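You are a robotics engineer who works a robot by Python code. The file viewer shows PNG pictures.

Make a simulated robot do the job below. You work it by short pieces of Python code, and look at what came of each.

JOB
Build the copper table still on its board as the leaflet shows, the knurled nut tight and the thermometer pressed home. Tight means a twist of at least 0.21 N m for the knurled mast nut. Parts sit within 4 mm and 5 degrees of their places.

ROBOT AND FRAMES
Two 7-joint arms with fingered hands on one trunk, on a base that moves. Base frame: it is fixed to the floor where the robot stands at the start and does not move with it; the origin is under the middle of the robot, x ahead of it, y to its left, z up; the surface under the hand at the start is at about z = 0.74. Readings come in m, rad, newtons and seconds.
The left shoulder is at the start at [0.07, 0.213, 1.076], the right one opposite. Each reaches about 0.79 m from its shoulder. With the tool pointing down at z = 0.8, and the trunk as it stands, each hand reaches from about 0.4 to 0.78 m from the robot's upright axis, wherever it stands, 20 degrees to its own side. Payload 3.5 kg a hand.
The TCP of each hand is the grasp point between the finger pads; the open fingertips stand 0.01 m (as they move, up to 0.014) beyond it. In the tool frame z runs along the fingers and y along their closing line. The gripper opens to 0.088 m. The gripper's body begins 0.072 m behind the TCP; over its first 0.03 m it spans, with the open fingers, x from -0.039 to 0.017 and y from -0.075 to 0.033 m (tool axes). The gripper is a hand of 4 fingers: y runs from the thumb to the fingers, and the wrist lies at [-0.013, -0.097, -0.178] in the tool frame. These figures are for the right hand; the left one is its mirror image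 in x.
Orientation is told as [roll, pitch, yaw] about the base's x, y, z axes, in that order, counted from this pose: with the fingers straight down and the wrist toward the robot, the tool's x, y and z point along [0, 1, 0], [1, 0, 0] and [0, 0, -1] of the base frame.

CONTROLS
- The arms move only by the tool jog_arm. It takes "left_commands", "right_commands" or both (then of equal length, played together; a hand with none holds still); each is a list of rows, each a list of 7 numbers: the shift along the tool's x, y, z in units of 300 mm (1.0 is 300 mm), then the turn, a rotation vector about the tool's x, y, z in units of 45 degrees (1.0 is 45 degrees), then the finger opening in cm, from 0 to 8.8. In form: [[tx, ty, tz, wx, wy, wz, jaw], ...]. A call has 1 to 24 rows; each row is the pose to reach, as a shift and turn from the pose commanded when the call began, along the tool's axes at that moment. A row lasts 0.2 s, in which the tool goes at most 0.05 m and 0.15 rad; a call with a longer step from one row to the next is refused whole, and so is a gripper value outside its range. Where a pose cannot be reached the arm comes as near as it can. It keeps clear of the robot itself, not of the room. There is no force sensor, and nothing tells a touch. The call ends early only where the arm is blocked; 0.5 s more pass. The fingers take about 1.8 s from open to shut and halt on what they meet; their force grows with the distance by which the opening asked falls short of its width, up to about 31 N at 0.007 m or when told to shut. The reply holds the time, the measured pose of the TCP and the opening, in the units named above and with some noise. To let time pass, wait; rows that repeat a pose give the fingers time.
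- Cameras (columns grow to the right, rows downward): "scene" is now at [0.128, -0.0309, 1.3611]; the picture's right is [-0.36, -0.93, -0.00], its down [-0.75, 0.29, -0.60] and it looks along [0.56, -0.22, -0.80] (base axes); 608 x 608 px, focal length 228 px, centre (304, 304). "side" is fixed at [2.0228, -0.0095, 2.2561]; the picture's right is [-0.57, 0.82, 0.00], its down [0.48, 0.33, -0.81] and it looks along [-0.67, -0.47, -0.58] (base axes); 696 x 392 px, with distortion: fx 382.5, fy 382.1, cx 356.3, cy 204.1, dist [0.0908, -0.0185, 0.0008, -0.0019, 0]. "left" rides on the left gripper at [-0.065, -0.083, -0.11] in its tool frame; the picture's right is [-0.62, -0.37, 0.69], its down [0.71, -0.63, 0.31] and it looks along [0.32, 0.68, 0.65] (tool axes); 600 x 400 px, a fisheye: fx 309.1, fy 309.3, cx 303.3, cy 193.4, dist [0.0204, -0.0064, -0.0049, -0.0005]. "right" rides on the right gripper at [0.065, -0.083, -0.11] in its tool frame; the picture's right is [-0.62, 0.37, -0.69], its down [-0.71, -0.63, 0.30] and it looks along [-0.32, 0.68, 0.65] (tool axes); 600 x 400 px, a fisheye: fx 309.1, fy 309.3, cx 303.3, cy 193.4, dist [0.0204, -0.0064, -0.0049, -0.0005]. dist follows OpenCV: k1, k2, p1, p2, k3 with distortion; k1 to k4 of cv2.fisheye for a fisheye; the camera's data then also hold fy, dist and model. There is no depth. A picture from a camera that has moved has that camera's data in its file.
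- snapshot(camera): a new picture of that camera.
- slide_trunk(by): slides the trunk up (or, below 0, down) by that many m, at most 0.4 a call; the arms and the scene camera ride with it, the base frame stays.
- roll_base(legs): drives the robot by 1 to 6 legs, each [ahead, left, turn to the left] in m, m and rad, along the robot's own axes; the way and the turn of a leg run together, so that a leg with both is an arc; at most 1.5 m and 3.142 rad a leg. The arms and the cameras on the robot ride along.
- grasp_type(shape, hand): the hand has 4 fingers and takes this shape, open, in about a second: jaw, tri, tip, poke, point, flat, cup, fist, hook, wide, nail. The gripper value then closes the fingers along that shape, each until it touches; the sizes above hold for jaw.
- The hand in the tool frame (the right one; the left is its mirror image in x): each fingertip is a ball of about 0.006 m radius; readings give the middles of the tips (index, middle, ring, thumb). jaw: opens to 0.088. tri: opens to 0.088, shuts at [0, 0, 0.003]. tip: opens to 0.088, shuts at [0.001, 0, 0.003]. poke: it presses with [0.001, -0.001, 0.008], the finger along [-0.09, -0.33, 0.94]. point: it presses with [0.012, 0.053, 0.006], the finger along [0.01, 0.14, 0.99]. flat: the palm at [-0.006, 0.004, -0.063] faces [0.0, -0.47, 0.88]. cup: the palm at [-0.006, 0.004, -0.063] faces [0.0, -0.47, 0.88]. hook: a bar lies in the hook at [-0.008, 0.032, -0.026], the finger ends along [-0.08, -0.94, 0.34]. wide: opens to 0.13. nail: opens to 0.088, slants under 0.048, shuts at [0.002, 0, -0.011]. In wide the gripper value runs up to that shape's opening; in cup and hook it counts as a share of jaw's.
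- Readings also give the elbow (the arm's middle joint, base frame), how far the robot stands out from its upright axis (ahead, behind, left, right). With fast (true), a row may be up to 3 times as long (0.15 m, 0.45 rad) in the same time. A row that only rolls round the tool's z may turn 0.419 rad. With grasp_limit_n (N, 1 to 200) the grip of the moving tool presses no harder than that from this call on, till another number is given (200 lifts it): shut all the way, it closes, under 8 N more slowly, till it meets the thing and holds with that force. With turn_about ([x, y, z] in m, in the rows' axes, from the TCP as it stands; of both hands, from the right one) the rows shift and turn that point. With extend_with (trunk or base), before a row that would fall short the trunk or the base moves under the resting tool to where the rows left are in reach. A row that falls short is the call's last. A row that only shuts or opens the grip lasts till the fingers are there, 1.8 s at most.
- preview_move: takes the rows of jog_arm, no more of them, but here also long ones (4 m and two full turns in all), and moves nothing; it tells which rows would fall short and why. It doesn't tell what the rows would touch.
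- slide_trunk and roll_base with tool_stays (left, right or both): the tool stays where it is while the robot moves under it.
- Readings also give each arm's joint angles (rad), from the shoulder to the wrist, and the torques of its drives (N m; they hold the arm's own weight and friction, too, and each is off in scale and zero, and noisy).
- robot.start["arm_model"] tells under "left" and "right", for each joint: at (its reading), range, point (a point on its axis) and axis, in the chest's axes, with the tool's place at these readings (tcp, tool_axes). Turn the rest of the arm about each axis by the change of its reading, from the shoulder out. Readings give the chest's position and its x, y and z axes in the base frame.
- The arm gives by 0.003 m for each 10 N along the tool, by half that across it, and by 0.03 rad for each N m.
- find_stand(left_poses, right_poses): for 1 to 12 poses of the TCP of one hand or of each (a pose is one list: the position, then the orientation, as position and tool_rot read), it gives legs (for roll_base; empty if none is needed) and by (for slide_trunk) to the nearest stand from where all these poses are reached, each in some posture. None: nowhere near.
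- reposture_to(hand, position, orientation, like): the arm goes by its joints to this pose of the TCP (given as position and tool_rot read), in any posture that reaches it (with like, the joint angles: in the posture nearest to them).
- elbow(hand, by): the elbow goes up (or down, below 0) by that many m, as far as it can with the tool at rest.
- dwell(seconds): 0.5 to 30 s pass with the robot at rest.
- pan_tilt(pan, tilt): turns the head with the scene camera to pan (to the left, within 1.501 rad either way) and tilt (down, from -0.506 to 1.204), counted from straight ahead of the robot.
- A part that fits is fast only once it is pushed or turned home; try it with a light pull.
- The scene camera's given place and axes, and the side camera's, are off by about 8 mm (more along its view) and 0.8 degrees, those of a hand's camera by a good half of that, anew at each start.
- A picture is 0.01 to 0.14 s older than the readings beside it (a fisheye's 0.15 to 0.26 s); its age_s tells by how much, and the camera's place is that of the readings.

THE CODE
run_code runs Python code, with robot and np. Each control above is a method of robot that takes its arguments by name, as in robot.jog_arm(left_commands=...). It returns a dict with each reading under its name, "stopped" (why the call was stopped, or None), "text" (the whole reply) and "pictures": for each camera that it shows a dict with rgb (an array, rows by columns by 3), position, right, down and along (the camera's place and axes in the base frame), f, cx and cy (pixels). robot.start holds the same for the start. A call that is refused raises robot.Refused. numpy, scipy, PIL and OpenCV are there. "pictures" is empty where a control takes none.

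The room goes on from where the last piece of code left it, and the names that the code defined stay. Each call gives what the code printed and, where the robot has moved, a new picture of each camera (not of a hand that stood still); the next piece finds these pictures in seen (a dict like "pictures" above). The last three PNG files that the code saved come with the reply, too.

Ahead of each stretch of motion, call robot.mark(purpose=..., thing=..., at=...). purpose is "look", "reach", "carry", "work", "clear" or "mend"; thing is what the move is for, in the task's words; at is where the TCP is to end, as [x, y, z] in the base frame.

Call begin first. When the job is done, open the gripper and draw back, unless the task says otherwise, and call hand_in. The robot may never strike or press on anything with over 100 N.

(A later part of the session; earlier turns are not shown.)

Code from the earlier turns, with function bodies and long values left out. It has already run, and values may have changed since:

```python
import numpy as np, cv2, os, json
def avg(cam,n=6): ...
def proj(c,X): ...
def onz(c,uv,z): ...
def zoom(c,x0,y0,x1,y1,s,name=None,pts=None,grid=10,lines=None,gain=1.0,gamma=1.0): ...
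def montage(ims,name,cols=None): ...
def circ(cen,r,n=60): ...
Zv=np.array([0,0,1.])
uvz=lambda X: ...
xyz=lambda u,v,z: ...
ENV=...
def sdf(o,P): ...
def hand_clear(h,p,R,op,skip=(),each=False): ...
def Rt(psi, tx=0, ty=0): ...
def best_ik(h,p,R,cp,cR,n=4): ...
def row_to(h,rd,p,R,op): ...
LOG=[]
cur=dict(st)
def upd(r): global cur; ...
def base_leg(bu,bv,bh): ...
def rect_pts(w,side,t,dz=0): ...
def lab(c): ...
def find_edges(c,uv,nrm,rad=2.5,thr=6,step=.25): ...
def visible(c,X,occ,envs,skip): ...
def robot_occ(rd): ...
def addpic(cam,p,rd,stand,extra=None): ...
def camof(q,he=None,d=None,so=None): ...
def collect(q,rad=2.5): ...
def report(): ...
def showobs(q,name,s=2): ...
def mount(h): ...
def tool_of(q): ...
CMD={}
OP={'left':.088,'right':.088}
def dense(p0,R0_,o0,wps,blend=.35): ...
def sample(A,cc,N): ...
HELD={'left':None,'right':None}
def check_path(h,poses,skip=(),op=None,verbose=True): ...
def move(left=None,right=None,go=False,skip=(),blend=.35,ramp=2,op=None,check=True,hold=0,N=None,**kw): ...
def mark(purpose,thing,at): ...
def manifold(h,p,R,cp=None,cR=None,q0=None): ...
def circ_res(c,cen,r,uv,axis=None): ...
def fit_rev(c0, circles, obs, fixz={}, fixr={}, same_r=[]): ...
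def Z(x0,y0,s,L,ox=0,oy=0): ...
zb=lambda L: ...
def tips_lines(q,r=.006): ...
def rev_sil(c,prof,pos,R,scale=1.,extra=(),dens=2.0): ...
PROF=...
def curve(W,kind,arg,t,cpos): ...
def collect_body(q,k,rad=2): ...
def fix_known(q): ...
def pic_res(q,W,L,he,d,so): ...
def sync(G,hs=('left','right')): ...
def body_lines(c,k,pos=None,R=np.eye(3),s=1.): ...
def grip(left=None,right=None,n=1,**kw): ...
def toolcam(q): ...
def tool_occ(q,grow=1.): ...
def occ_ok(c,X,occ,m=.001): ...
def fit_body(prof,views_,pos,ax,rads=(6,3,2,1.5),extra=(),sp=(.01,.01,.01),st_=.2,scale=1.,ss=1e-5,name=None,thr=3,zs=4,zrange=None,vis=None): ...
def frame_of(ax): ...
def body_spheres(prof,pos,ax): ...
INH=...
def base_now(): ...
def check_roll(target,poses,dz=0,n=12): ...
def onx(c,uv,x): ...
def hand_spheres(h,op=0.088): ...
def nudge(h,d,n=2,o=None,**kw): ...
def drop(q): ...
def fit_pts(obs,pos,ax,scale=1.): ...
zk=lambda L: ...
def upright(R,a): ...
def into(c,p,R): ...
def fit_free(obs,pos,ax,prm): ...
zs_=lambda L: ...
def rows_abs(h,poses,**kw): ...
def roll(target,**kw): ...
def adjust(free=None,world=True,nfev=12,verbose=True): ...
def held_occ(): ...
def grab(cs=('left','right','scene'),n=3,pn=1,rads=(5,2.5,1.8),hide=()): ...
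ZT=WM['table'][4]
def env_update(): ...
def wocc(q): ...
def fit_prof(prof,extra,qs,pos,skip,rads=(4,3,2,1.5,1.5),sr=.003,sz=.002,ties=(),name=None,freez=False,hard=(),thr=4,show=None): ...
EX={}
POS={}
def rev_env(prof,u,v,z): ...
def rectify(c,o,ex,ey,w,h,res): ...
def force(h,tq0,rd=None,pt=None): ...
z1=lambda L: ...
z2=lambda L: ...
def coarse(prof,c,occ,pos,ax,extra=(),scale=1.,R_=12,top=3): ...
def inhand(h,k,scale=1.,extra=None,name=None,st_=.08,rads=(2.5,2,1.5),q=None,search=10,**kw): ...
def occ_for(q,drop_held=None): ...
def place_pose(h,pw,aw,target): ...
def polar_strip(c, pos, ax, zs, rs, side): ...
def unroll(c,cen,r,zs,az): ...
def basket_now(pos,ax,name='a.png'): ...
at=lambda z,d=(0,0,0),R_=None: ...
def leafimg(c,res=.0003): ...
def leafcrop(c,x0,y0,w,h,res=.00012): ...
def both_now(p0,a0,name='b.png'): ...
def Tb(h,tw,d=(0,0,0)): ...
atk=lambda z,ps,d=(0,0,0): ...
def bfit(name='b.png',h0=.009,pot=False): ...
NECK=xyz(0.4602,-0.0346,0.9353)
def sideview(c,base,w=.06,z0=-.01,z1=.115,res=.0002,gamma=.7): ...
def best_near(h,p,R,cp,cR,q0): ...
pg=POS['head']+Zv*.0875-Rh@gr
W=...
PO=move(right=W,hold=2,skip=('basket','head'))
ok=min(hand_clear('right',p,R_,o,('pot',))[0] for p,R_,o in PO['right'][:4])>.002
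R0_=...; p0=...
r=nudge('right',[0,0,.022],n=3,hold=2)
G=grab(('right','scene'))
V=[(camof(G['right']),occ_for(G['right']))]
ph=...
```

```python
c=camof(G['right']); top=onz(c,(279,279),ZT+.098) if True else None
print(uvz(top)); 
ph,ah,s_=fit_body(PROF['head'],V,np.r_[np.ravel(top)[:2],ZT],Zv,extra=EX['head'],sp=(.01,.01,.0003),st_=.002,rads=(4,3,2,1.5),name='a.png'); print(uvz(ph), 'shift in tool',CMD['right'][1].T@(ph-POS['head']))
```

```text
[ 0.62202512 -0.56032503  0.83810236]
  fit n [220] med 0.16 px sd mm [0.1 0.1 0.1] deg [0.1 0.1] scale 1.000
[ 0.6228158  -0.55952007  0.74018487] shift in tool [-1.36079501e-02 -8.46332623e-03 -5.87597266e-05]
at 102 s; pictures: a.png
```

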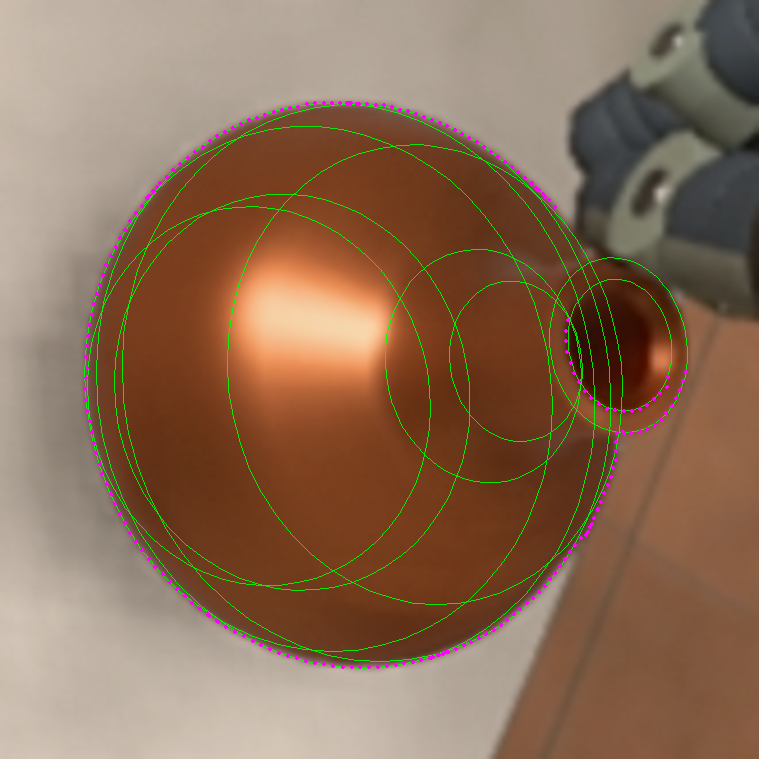

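```python
POS['head']=np.r_[ph[:2],ZT]; hu,hv,_=uvz(ph); ENV['head']=rev_env(PROF['head'],hu,hv,ZT)
gt=np.array([.001,0,.003]); Rh=Rt(-5); pg=POS['head']+Zv*.086-Rh@gt
mark('mend','head',pg)
r=upd(robot.grasp_type(shape='tip',hand='right')); OP['right']=r['right_gripper_width']; print(r['right_fingertips'],r['right_gripper_width'],r['t'])
T=np.array(r['right_fingertips'])
if np.all((np.hypot(T[:,0]-.001,T[:,1])>.025)|(T[:,2]<-.018)):
    r=move(right=[(pg+Zv*.018,Rh,.06,.5),(pg,Rh,.04,.4)],hold=2,skip=('head',),go=True); print(r['right_fingertips'])
    G=grab(('right','scene')); sync(G,('right',))
    ph,ah,s_=fit_body(PROF['head'],[(camof(G['right']),occ_for(G['right']))],POS['head'],Zv,extra=EX['head'],sp=(.005,.005,.0003),st_=.002,name='a.png')
    p0,R0_=CMD['right']; print(uvz(ph),'spout in tool',R0_.T@(ph+Zv*.086-p0))
```

```text
[[0.001, 0.0469, 0.0033], [-0.0076, -0.0047, -0.0369], [-0.0199, -0.0067, -0.045], [-0.0001, -0.0454, 0.0029]] 0.0781 103.3
right 8 rows; hand (0.08, 'table', 5) arm (0.151, 'cooler', 5) held (9.0,) ikerr 0.0000 margin 0.74 [ 2.18  0.76  0.36  1.47  0.37 -0.03 -0.72]
right at [ 0.6227 -0.5605  0.8291] read-cmd mm [-1.4 -1.2 -1.7] mrad [ 1. -3.  1.] w 0.04 t 105.5
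NOTE ["right joints allow a turn about the tool's z of: [1.396, -1.396]"]
[[0.0001, 0.0256, 0.0027], [-0.0069, -0.0033, -0.04], [-0.0202, -0.0063, -0.047], [0.0002, -0.0266, 0.0032]]
[(37, 0.08), (269, 0.09)]
{'right': [-0.8, -1.2, -0.1, -0.0, -1.3, -0.3], 'scene': [-0.0, 0.0, 0.1, 0.1, -0.5, -0.1]}
sync right [ 0.3  0.2 -1. ] [-1. -3.  2.]
  fit n [251] med 0.20 px sd mm [0.1 0.1 0.1] deg [0.1 0.1] scale 1.000
[ 0.62331444 -0.55950661  0.74008809] spout in tool [0.00081158 0.0001925  0.00203754]
at 105 s; pictures: scene, right, side, a.png
```

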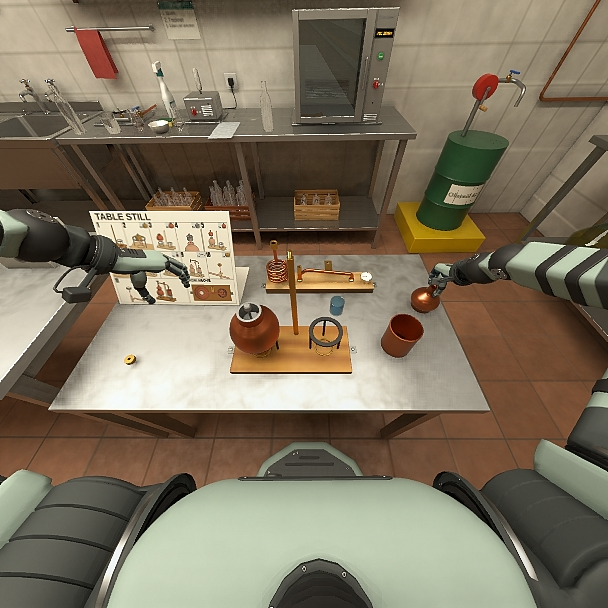

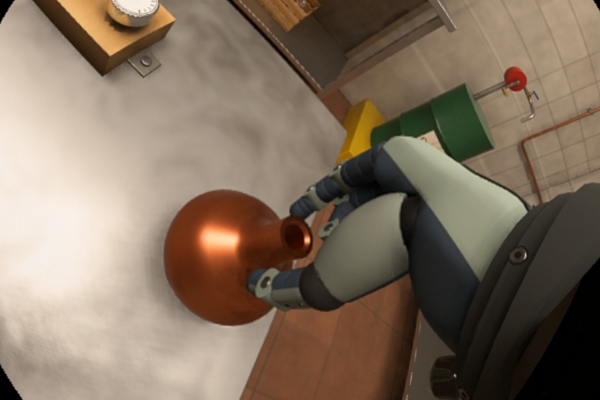

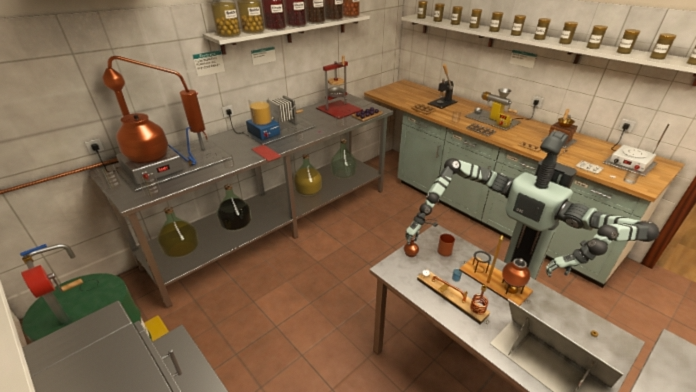

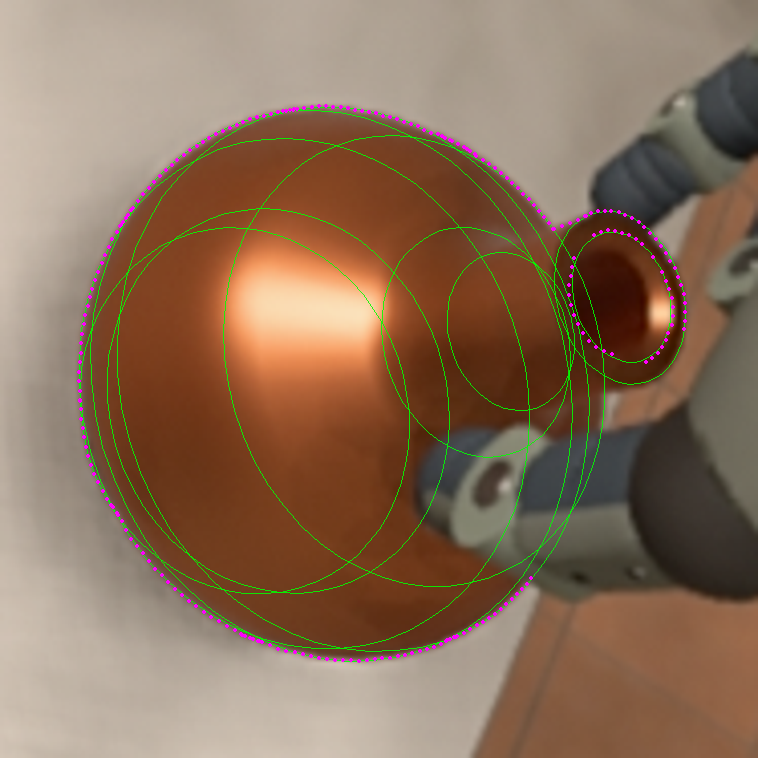

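```python
INH['right']=(R0_.T@(ph-p0),R0_.T@Zv)
r=grip(right=0.,n=3,grasp_limit_n=14)
q={'cam':'right','raw':avg('right',3),'rd':dict(cur)}
inhand('right','head',name='a.png',q=q,search=0,rads=(5,3,2,1.5)); p,a=INH['right']; print('at tips',p+a*.085)
c=toolcam(q); 
def ball(c,X,r):
    d=X-c['position']; F=frame_of(d/np.linalg.norm(d)); return proj(c,X+circ([0,0,0],r)@F.T)
T=np.array(r['right_fingertips'])
zoom(c,230,180,350,310,7,'b.png',lines=[ball(c,T[0],.006),ball(c,T[3],.006)],grid=0,gamma=.7)
```

```text
right w 0.0151 [[0.0004, 0.0117, 0.0032], [-0.0072, -0.0021, -0.046], [-0.0196, -0.0066, -0.0534], [0.0, -0.0158, 0.0023]] [-1.7 -1.6 -0.8] t 107.6
[]
  fit n [252] med 0.23 px sd mm [0.1 0.1 0.1] deg [0.1 0.1] scale 1.000
  head in hand [0.0009 0.0002 0.0881] [ 0.005  0.    -1.   ] moved 0.3 mm w 0.0151
at tips [0.00134868 0.00020182 0.00307473]
at 108 s; pictures: scene, right, side, a.png, b.png
```

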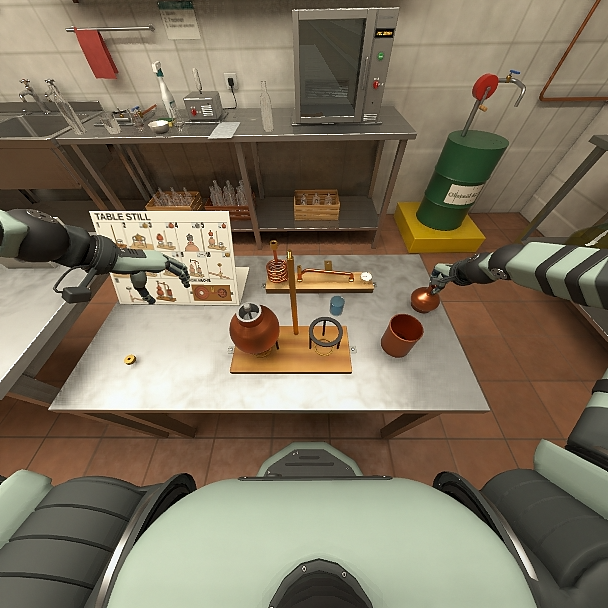

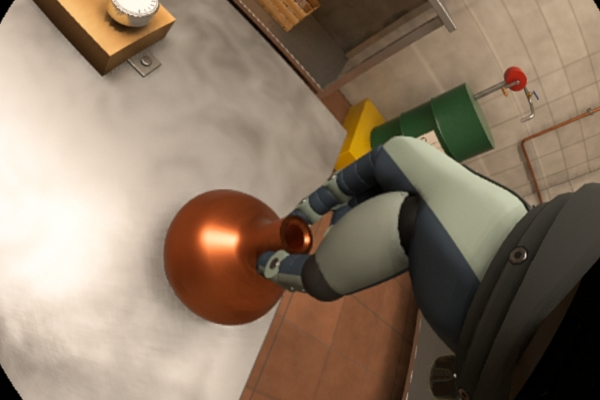

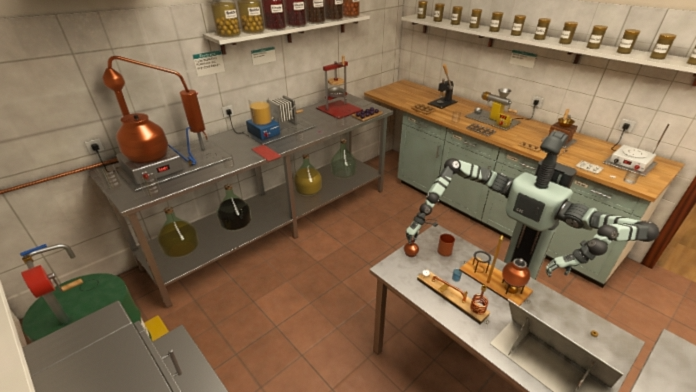

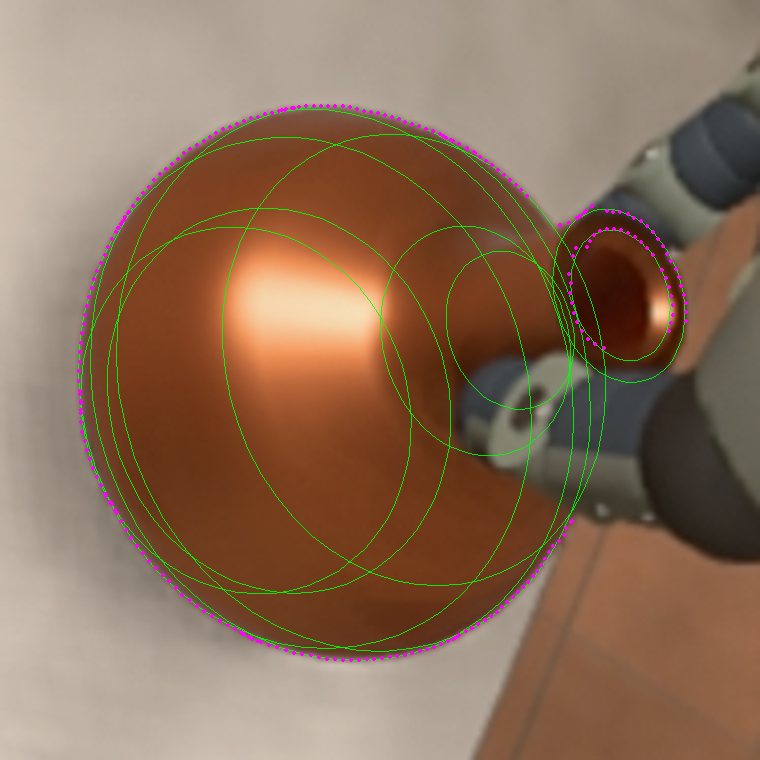

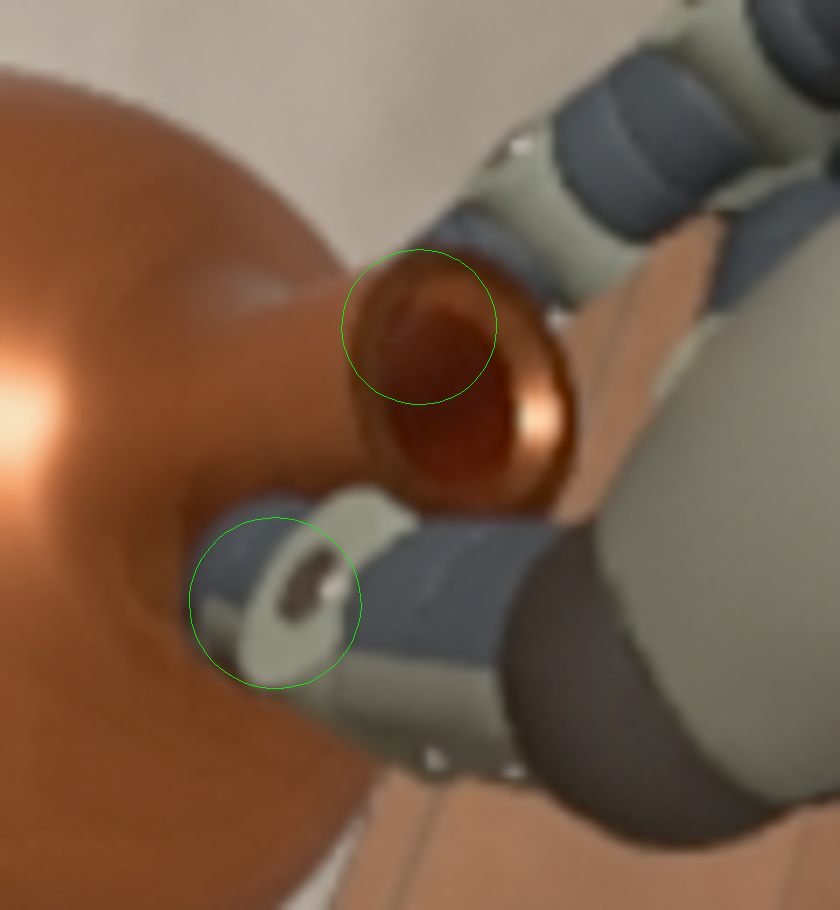

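```python
mark('carry','head',NECK+Zv*.078)
tqa=np.array(cur['right_joint torques'])
r=nudge('right',[0,0,.018],n=3,hold=2,grasp_limit_n=11); print(r['right_fingertips'],force('right',tqa))
inhand('right','head',name='a.png',search=0,rads=(6,4,2,1.5)); p,a=INH['right']; print('at tips',p+a*.085)
```

```text
right at [ 0.623  -0.5603  0.8461] read-cmd mm [-1.9 -0.7 -1.1] mrad [ 1.  2. -2.] w 0.0141 t 108.9
NOTE ["right joints allow a turn about the tool's z of: [1.571, -1.396]"]
[[0.0007, 0.0133, 0.004], [-0.0077, -0.0021, -0.0491], [-0.021, -0.0032, -0.0553], [-0.001, -0.0163, 0.0028]] [-1.7 -0.2 -0.1]
  fit n [249] med 0.20 px sd mm [0.1 0.1 0.1] deg [0.1 0.1] scale 1.000
  head in hand [ 0.0003 -0.0007  0.0888] [ 0.01   0.011 -1.   ] moved 1.3 mm w 0.0141
at tips [0.00109227 0.00023064 0.00381034]
at 109 s; pictures: scene, right, side, a.png
```

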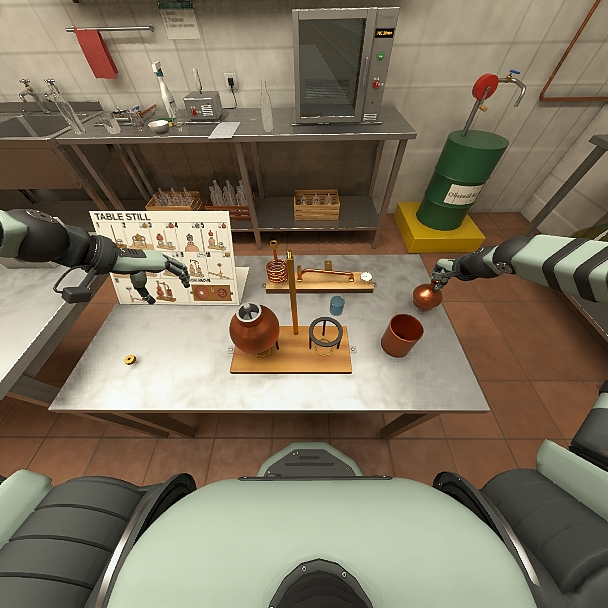

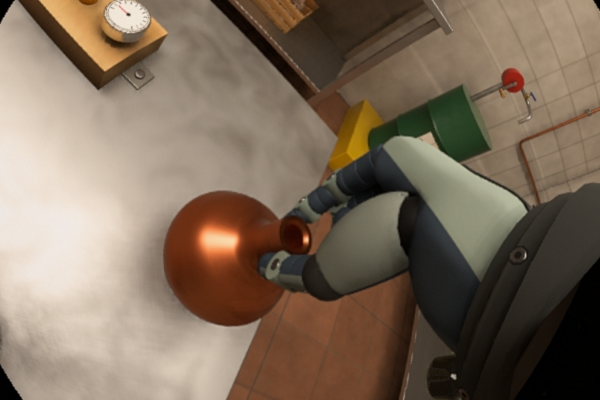

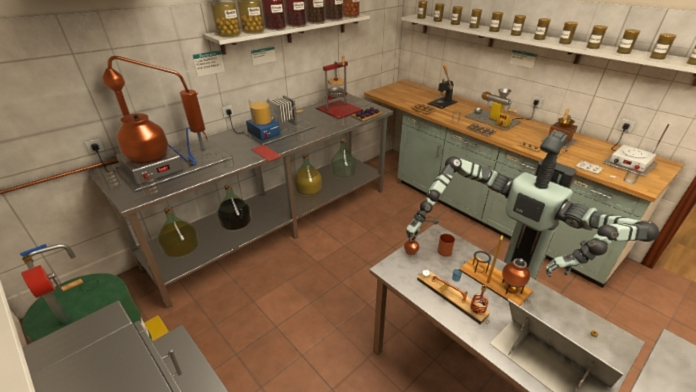

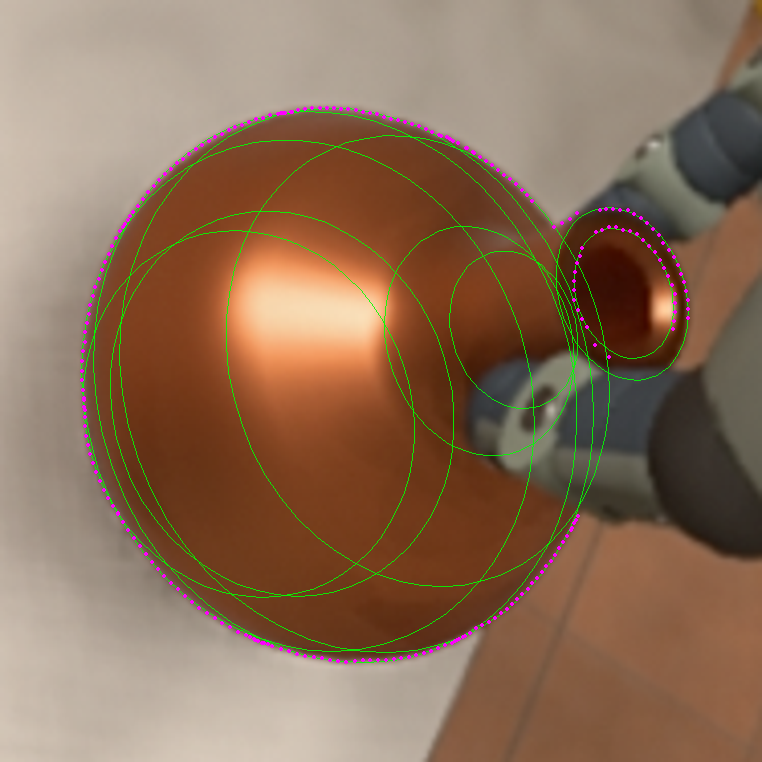

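```python
r=upd(robot.dwell(seconds=2.)); print(r['right_fingertips'])
inhand('right','head',search=0,rads=(3,2,1.5)); p,a=INH['right']; print('at tips',p+a*.085)
HELD['right']=body_spheres(PROF['head'],p,a); ENV.pop('head',None)
Rp=Rt(35); above=NECK+Zv*(.038)-Rp@p
print(uvz(above))
W=[(xyz(.615,-.55,.90),Rt(-4),0,.6),(xyz(.55,-.44,1.0),Rt(5),0,.8),(xyz(.45,-.27,1.05),Rt(18),0,.8),(xyz(.405,-.135,1.068),Rt(29),0,.7),(above+Zv*.004,Rp,0,.5),(above,Rp,0,.3)]
PO=move(right=W,ramp=3,hold=2)
```

```text
[[0.0007, 0.0133, 0.004], [-0.0077, -0.0021, -0.0491], [-0.021, -0.0032, -0.0553], [0.0009, -0.0152, 0.0028]]
  fit n [260] med 0.23 px sd mm [0.1 0.1 0.1] deg [0.1 0.1] scale 1.000
  head in hand [-0.0007 -0.0006  0.0888] [ 0.029  0.009 -1.   ] moved 1.0 mm w 0.0146
at tips [0.00173255 0.00013922 0.00386071]
[ 0.4602916  -0.03365671  1.06212196]
right 27 rows; hand (0.047, 'mast', 19) arm (0.168, 'mast', 26) held (0.017, 'basket', 21) ikerr 0.0000 margin 0.25 [ 2.49 -0.06  1.29  1.57  0.9  -0.32 -0.32]
preview: every row is in reach
MORE THAN 24 ROWS: 27
at 111 s; pictures: scene, side
```

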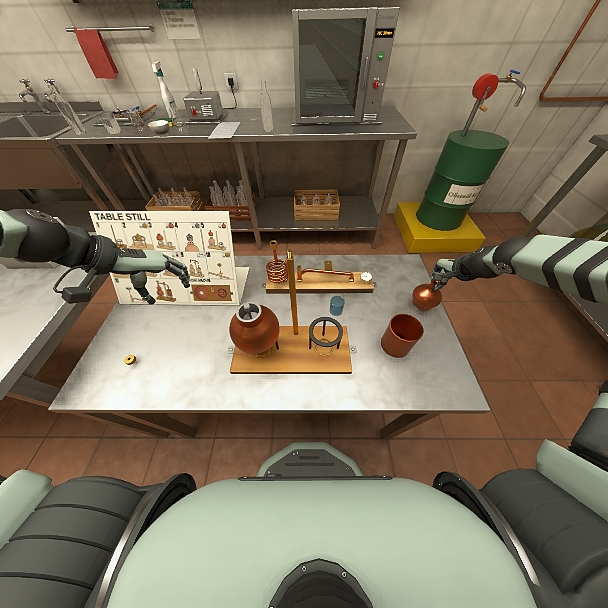

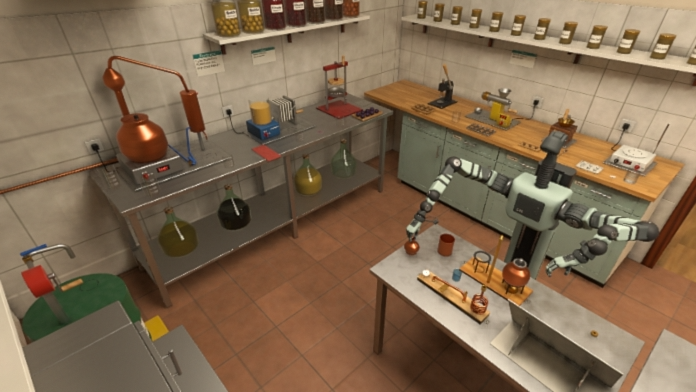

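```python
qs_=[]
for i in range(2):
    q={'cam':'right','raw':avg('right',3),'rd':dict(cur)}; qs_.append(q)
    inhand('right','head',search=0,rads=(3,2,1.5),q=q); p,a=INH['right']; print('at tips',p+a*.085)
    if i==0: r=upd(robot.dwell(seconds=2.)); print(r['right_fingertips'],r['t'])
montage([zoom(toolcam(q),230,180,350,310,6,grid=10,gamma=.7) for q in qs_],'a.png')
```

```text
fit n [260] med 0.23 px sd mm [0.1 0.1 0.1] deg [0.1 0.1] scale 1.000
  head in hand [-0.0007 -0.0006  0.0888] [ 0.029  0.009 -1.   ] moved 0.0 mm w 0.0146
at tips [0.00173694 0.00014663 0.00385896]
[[0.0007, 0.0133, 0.004], [-0.0077, -0.0021, -0.0491], [-0.021, -0.0032, -0.0553], [0.0009, -0.0152, 0.0028]] 112.9
  fit n [252] med 0.21 px sd mm [0.1 0.1 0.1] deg [0.1 0.1] scale 1.000
  head in hand [ 0.     -0.0006  0.0888] [ 0.02   0.008 -1.   ] moved 0.8 mm w 0.0146
at tips [0.00173183 0.00012259 0.00384881]
at 113 s; pictures: scene, side, a.png
```

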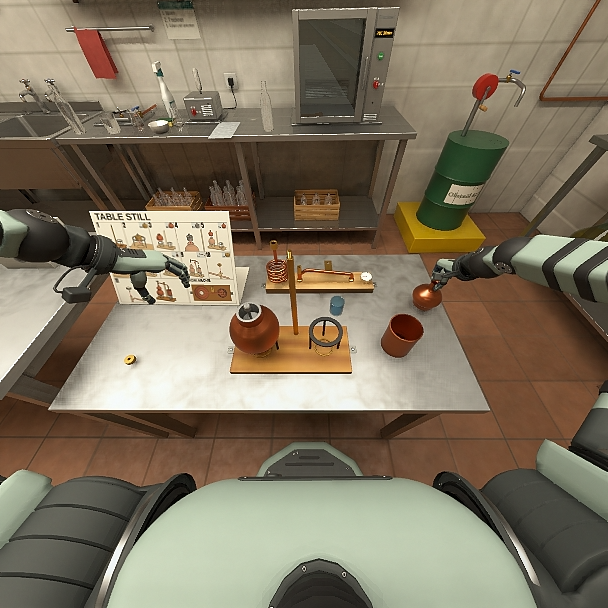

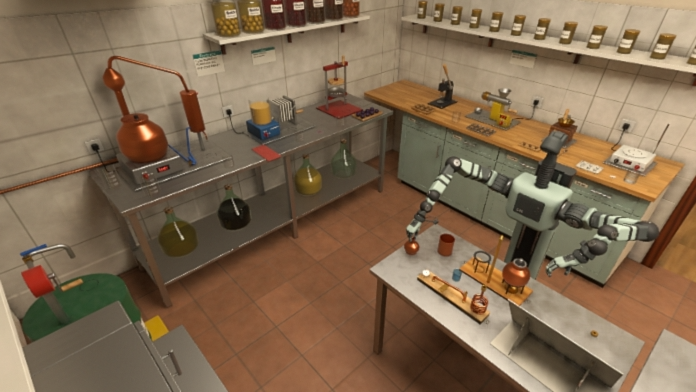

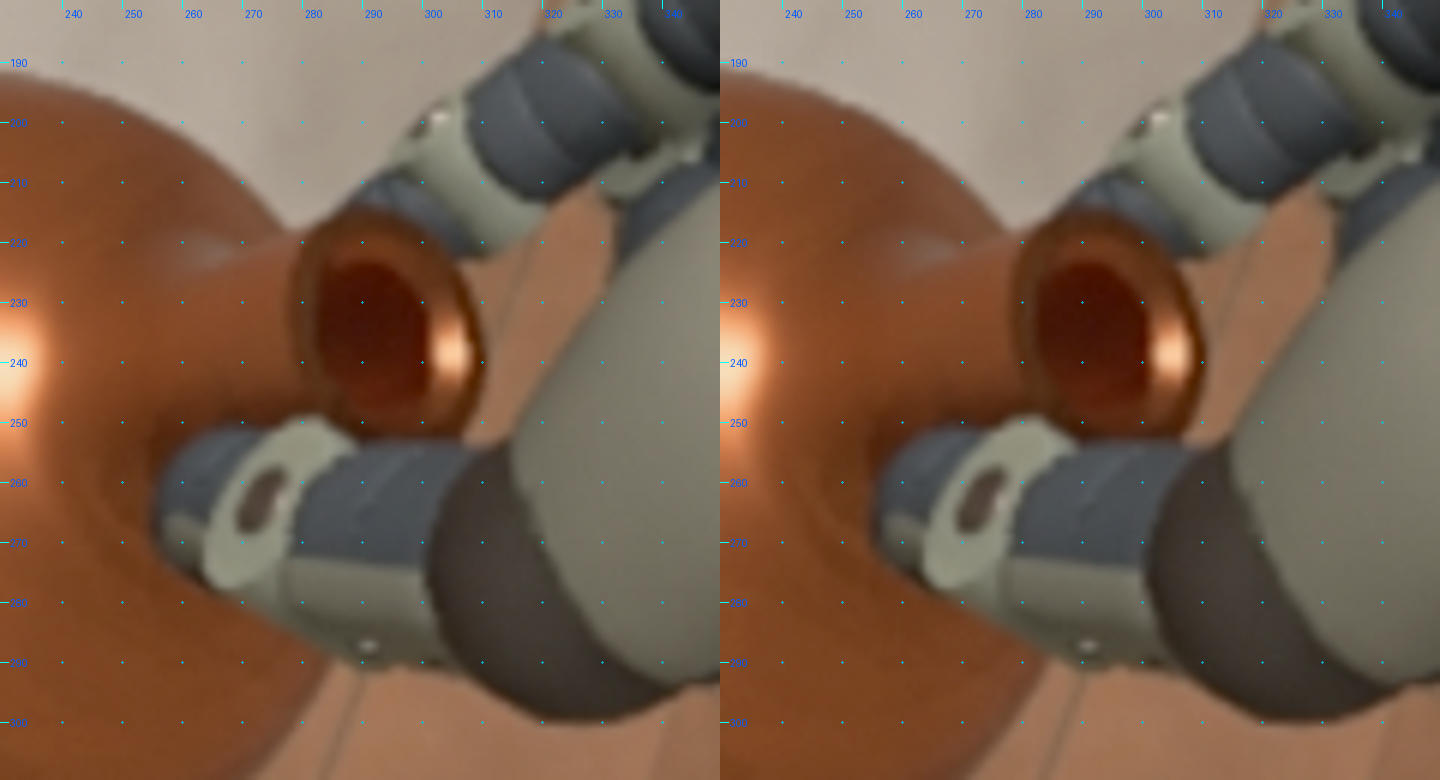

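```python
above=NECK+Zv*(.036)-Rp@np.array([.0008,0,.0888])
W=[(xyz(.612,-.545,.905),Rt(-4),0,.7),(xyz(.55,-.44,1.0),Rt(5),0,.9),(xyz(.455,-.27,1.05),Rt(18),0,.9),(xyz(.41,-.14,1.066),Rt(29),0,.75),(above+Zv*.002,Rp,0,.45)]
PO=move(right=W,ramp=3,N=24,blend=.45)
print(np.round([np.linalg.norm(b[0]-a_[0])*1000 for a_,b in zip(PO['right'][:-1],PO['right'][1:])]))
```

```text
right 24 rows; hand (0.041, 'mast', 17) arm (0.168, 'mast', 23) held (0.013, 'basket', 20) ikerr 0.0000 margin 0.24 [ 2.49 -0.05  1.29  1.57  0.9  -0.32 -0.32]
preview: every row is in reach
[12. 19. 28. 39. 42. 42. 41. 42. 42. 42. 42. 38. 35. 35. 34. 25. 21. 21.
 21. 17. 12.  7.  2.]
at 113 s; pictures: scene, side
```

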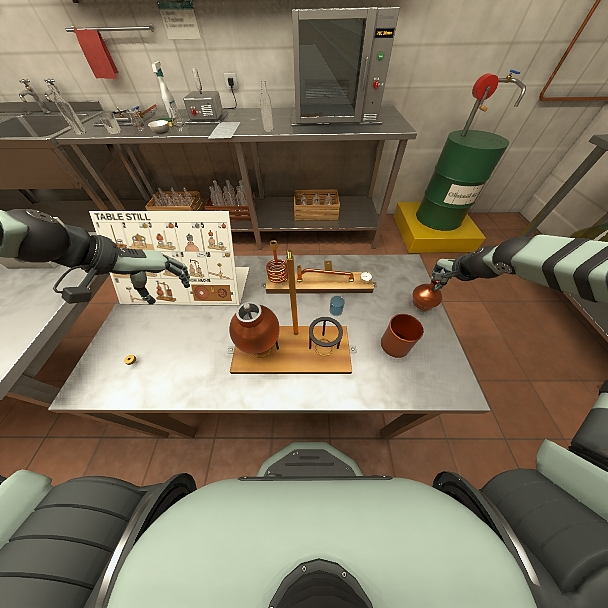

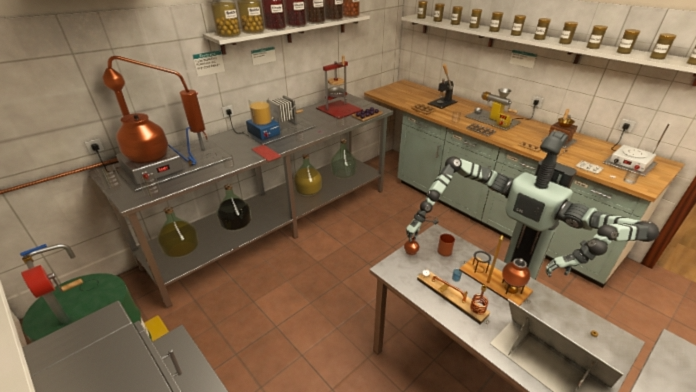

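```python
r=move(right=W,ramp=3,N=24,blend=.45,go=True); print(r['right_fingertips'])
G=grab(('right','left','scene')); sync(G,('right',))
inhand('right','head',search=0,rads=(8,5,3,2,1.5),q=G['right']); p,a=INH['right']; print('at tips',p+a*.085)
p0,R0_=CMD['right']; print('single',uvz(p0+R0_@p-NECK),uvz(R0_@a))
V=[(camof(G[k]),occ_for(G[k])) for k in('right','left')]
ph,ah,s_=fit_body(PROF['head'],V,p0+R0_@p,R0_@a,extra=EX['head'],st_=.05,rads=(3,2,1.5),name='a.png'); print('two',uvz(ph-NECK),uvz(ah))
```

```text
right 24 rows; hand (0.041, 'mast', 17) arm (0.168, 'mast', 23) held (0.013, 'basket', 20) ikerr 0.0000 margin 0.24 [ 2.49 -0.05  1.29  1.57  0.9  -0.32 -0.32]
right at [ 0.4607 -0.0353  1.0621] read-cmd mm [-1.1 -0.7  0.2] mrad [ 4.  1. -4.] w 0.0145 t 118.6
NOTE ["right joints allow a turn about the tool's z of: [0.349, -1.745]"]
[[0.0007, 0.0133, 0.004], [-0.0077, -0.0021, -0.0491], [-0.021, -0.0032, -0.0553], [0.0009, -0.0152, 0.0028]]
[(99, 0.11), (82, 0.11), (224, 0.08)]
{'right': [0.1, 0.2, 0.1, 0.0, -1.7, -0.8], 'left': [0.2, 0.8, -1.2, -0.2, 0.9, 0.7], 'scene': [-0.2, -0.1, -0.0, -0.0, -0.3, 0.1]}
sync right [-1.6 -0.1  0.6] [ 2. -1. -4.]
  fit n [246] med 0.27 px sd mm [0.1 0.1 0.1] deg [0.1 0.1] scale 1.000
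  head in hand [ 0.0005 -0.0008  0.0893] [ 0.017  0.015 -1.   ] moved 0.7 mm w 0.0145
at tips [0.00198862 0.00051383 0.00436379]
single [-0.00197923 -0.0005675   0.03804787] [0.00179347 0.0206207  0.99978576]
  fit n [245, 114] med 0.31 px sd mm [0.1 0.1 0.1] deg [0.1 0.1] scale 1.000
two [-0.00125164 -0.00052346  0.03796837] [-0.0052478   0.02007951  0.99978461]
at 119 s; pictures: scene, right, side, a.png
```

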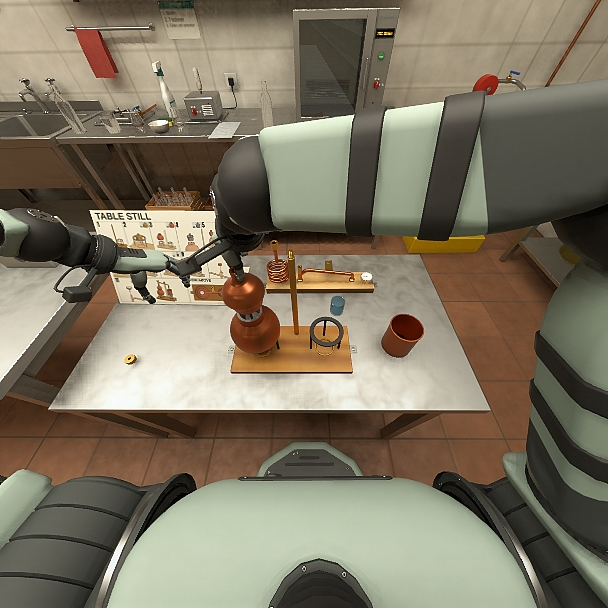

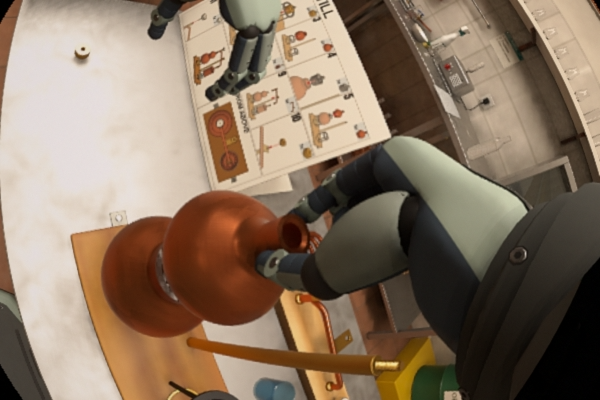

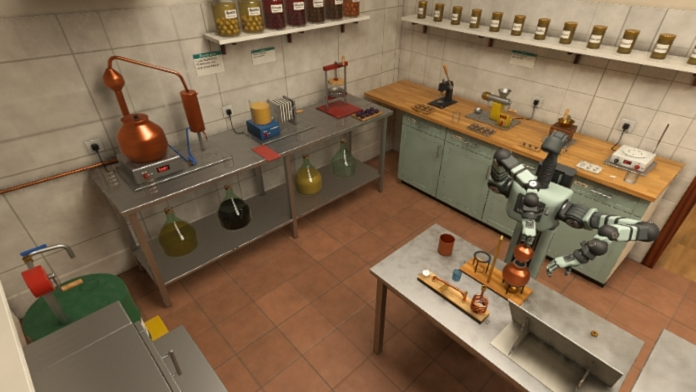

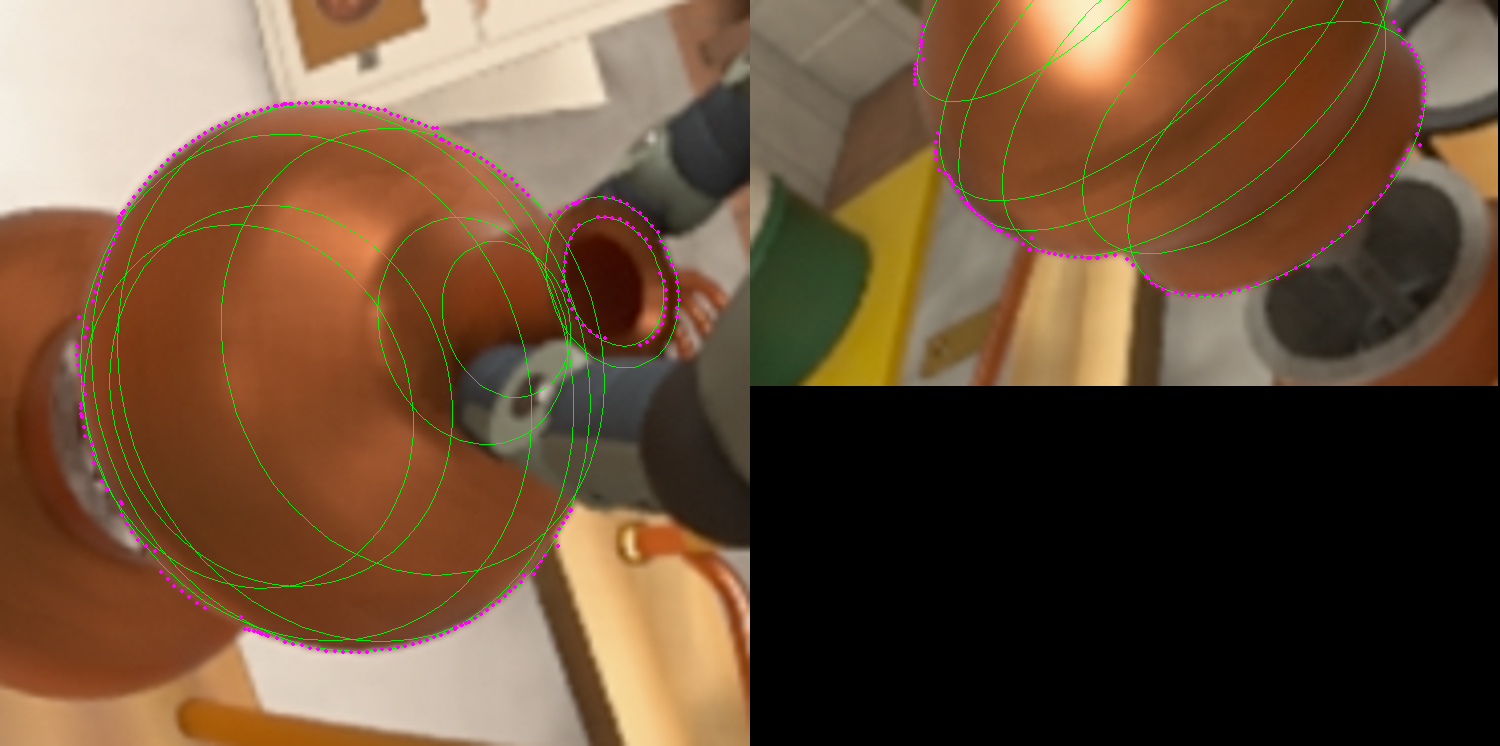

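```python
p0,R0_=CMD['right']; d=NECK-ph; T=lambda z,dd=0:(p0+np.r_[d[:2],d[2]+z]+dd,R0_,0)
r=rows_abs('right',[T(.034),T(.025),T(.015),T(.008),T(.004),T(.001),T(-.002),T(-.005),T(-.007),T(-.007)])
def head_now(z,name='a.png',held=True):
    G=grab(('right','left')); V=[(camof(G[k]),occ_for(G[k])) for k in('right','left')]
    if held:
        inhand('right','head',search=0,rads=(8,5,3,2,1.5),q=G['right']); p,a=INH['right']; print('at tips',p+a*.085); p0,R0_=tool_of(G['right']); s=(p0+R0_@p,R0_@a)
    else: s=(NECK+Zv*z,Zv)
    ph,ah,s_=fit_body(PROF['head'],V,*s,extra=EX['head'],st_=.05,rads=(4,3,2,1.5),name=name); print('head',np.round(uvz(ph-NECK)*1000,1),np.round(uvz(ah),3),'top',np.round(uvz(ph+ah*.098),4)); return G,ph,ah
G,ph,ah=head_now(-.007)
```

```text
right at [ 0.4603 -0.0348  1.0177] read-cmd [ 0.6 -0.6  0.3] [ 3.  1. -0.] w 0.0145 tq [12.42, 6.55, 3.96, -5.04, -0.24, 0.62, 0.11] t 120.8
[(73, 0.08), (75, 0.1)]
{'right': [-0.0, -0.1, 0.0, -0.2, -0.8, -1.0], 'left': [0.2, 0.7, -1.1, -0.3, 0.9, 0.5]}
  fit n [230] med 0.29 px sd mm [0.1 0.1 0.1] deg [0.1 0.1] scale 1.000
  head in hand [ 0.0007 -0.0006  0.0894] [ 0.017  0.013 -1.   ] moved 0.2 mm w 0.0145
at tips [0.00206666 0.00044067 0.00442055]
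  fit n [230, 143] med 0.41 px sd mm [0.1 0.1 0.1] deg [0.1 0.1] scale 1.000
head [ 0.3 -1.3 -5.8] [-0.008  0.018  1.   ] top [ 0.4597 -0.034   1.0275]
at 121 s; pictures: scene, right, side, a.png
```

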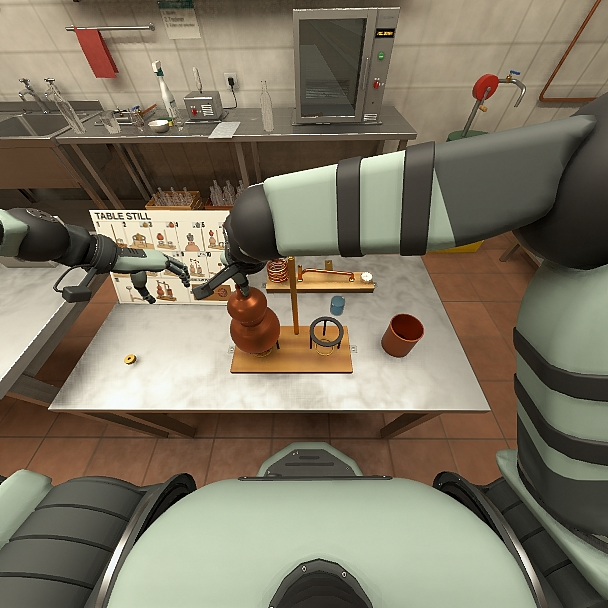

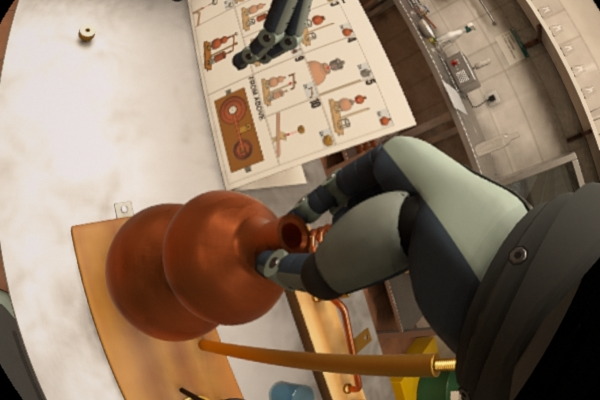

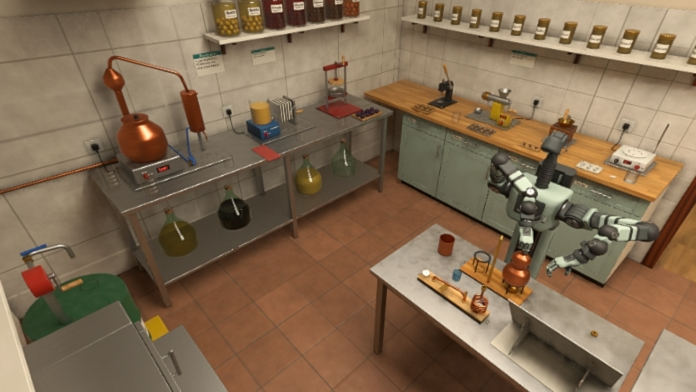

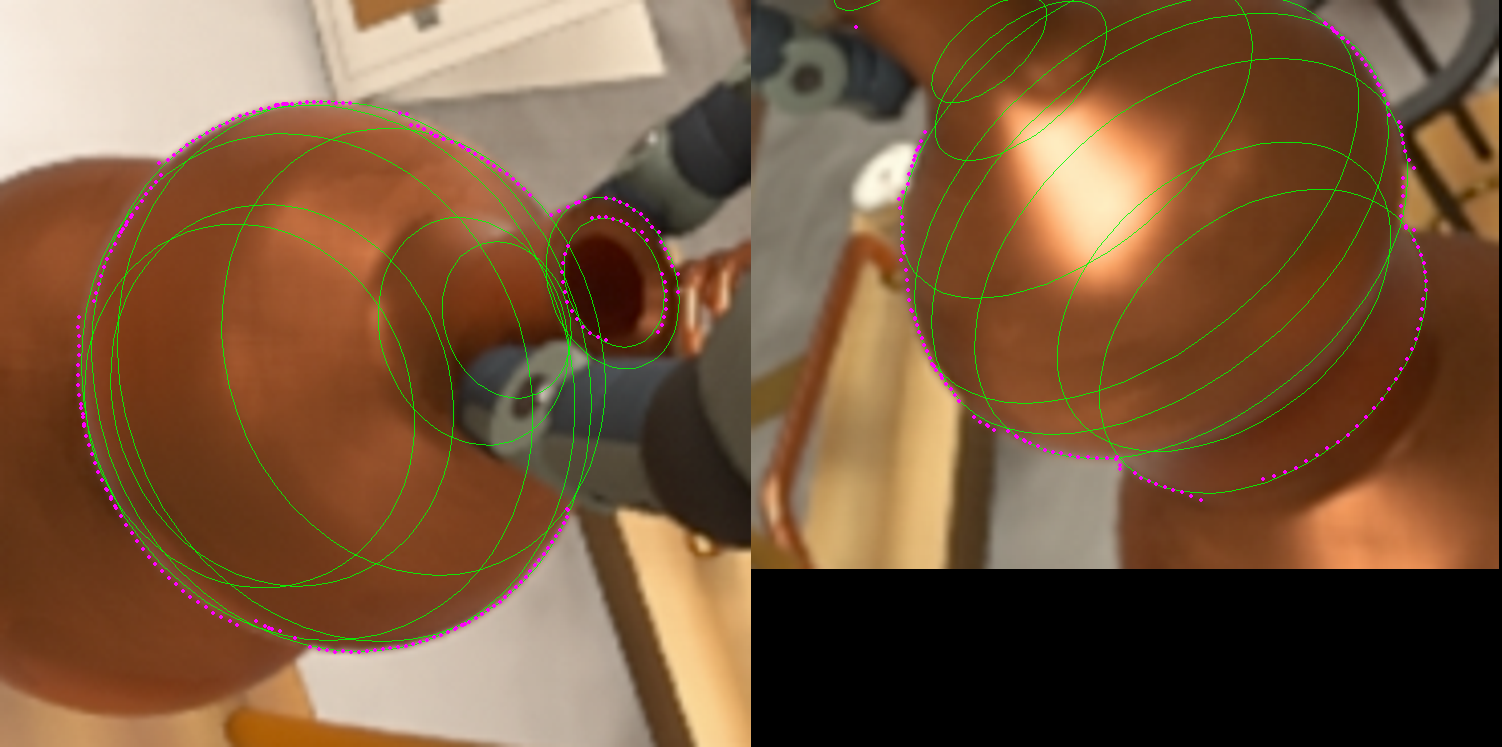

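```python
dd=xyz(0,.0006,0)
r=rows_abs('right',[T(-.010,dd),T(-.0125,dd),T(-.014,dd),T(-.014,dd)])
G,ph,ah=head_now(-.013)
```

```text
right at [ 0.4603 -0.0342  1.0107] read-cmd [ 0.3 -1.8  0.4] [ 5.  1. -2.] w 0.0142 tq [11.4, 6.15, 3.62, -4.65, -0.25, 0.3, 0.05] t 121.9
[(69, 0.12), (75, 0.1)]
{'right': [-0.2, -0.4, -0.8, -0.0, -1.3, -1.3], 'left': [0.2, 0.8, -1.1, -0.3, 0.9, 0.6]}
  fit n [241] med 0.32 px sd mm [0.1 0.1 0.1] deg [0.1 0.1] scale 1.000
  head in hand [ 0.0016 -0.0002  0.0889] [ 0.007  0.007 -1.   ] moved 1.2 mm w 0.0142
at tips [0.00218539 0.00041265 0.00390326]
  fit n [231, 145] med 0.43 px sd mm [0.1 0.1 0.1] deg [0.1 0.1] scale 1.000
head [ -0.5   0.5 -11.7] [-0.005  0.008  1.   ] top [ 0.4592 -0.0334  1.0216]
at 122 s; pictures: scene, right, side, a.png
```

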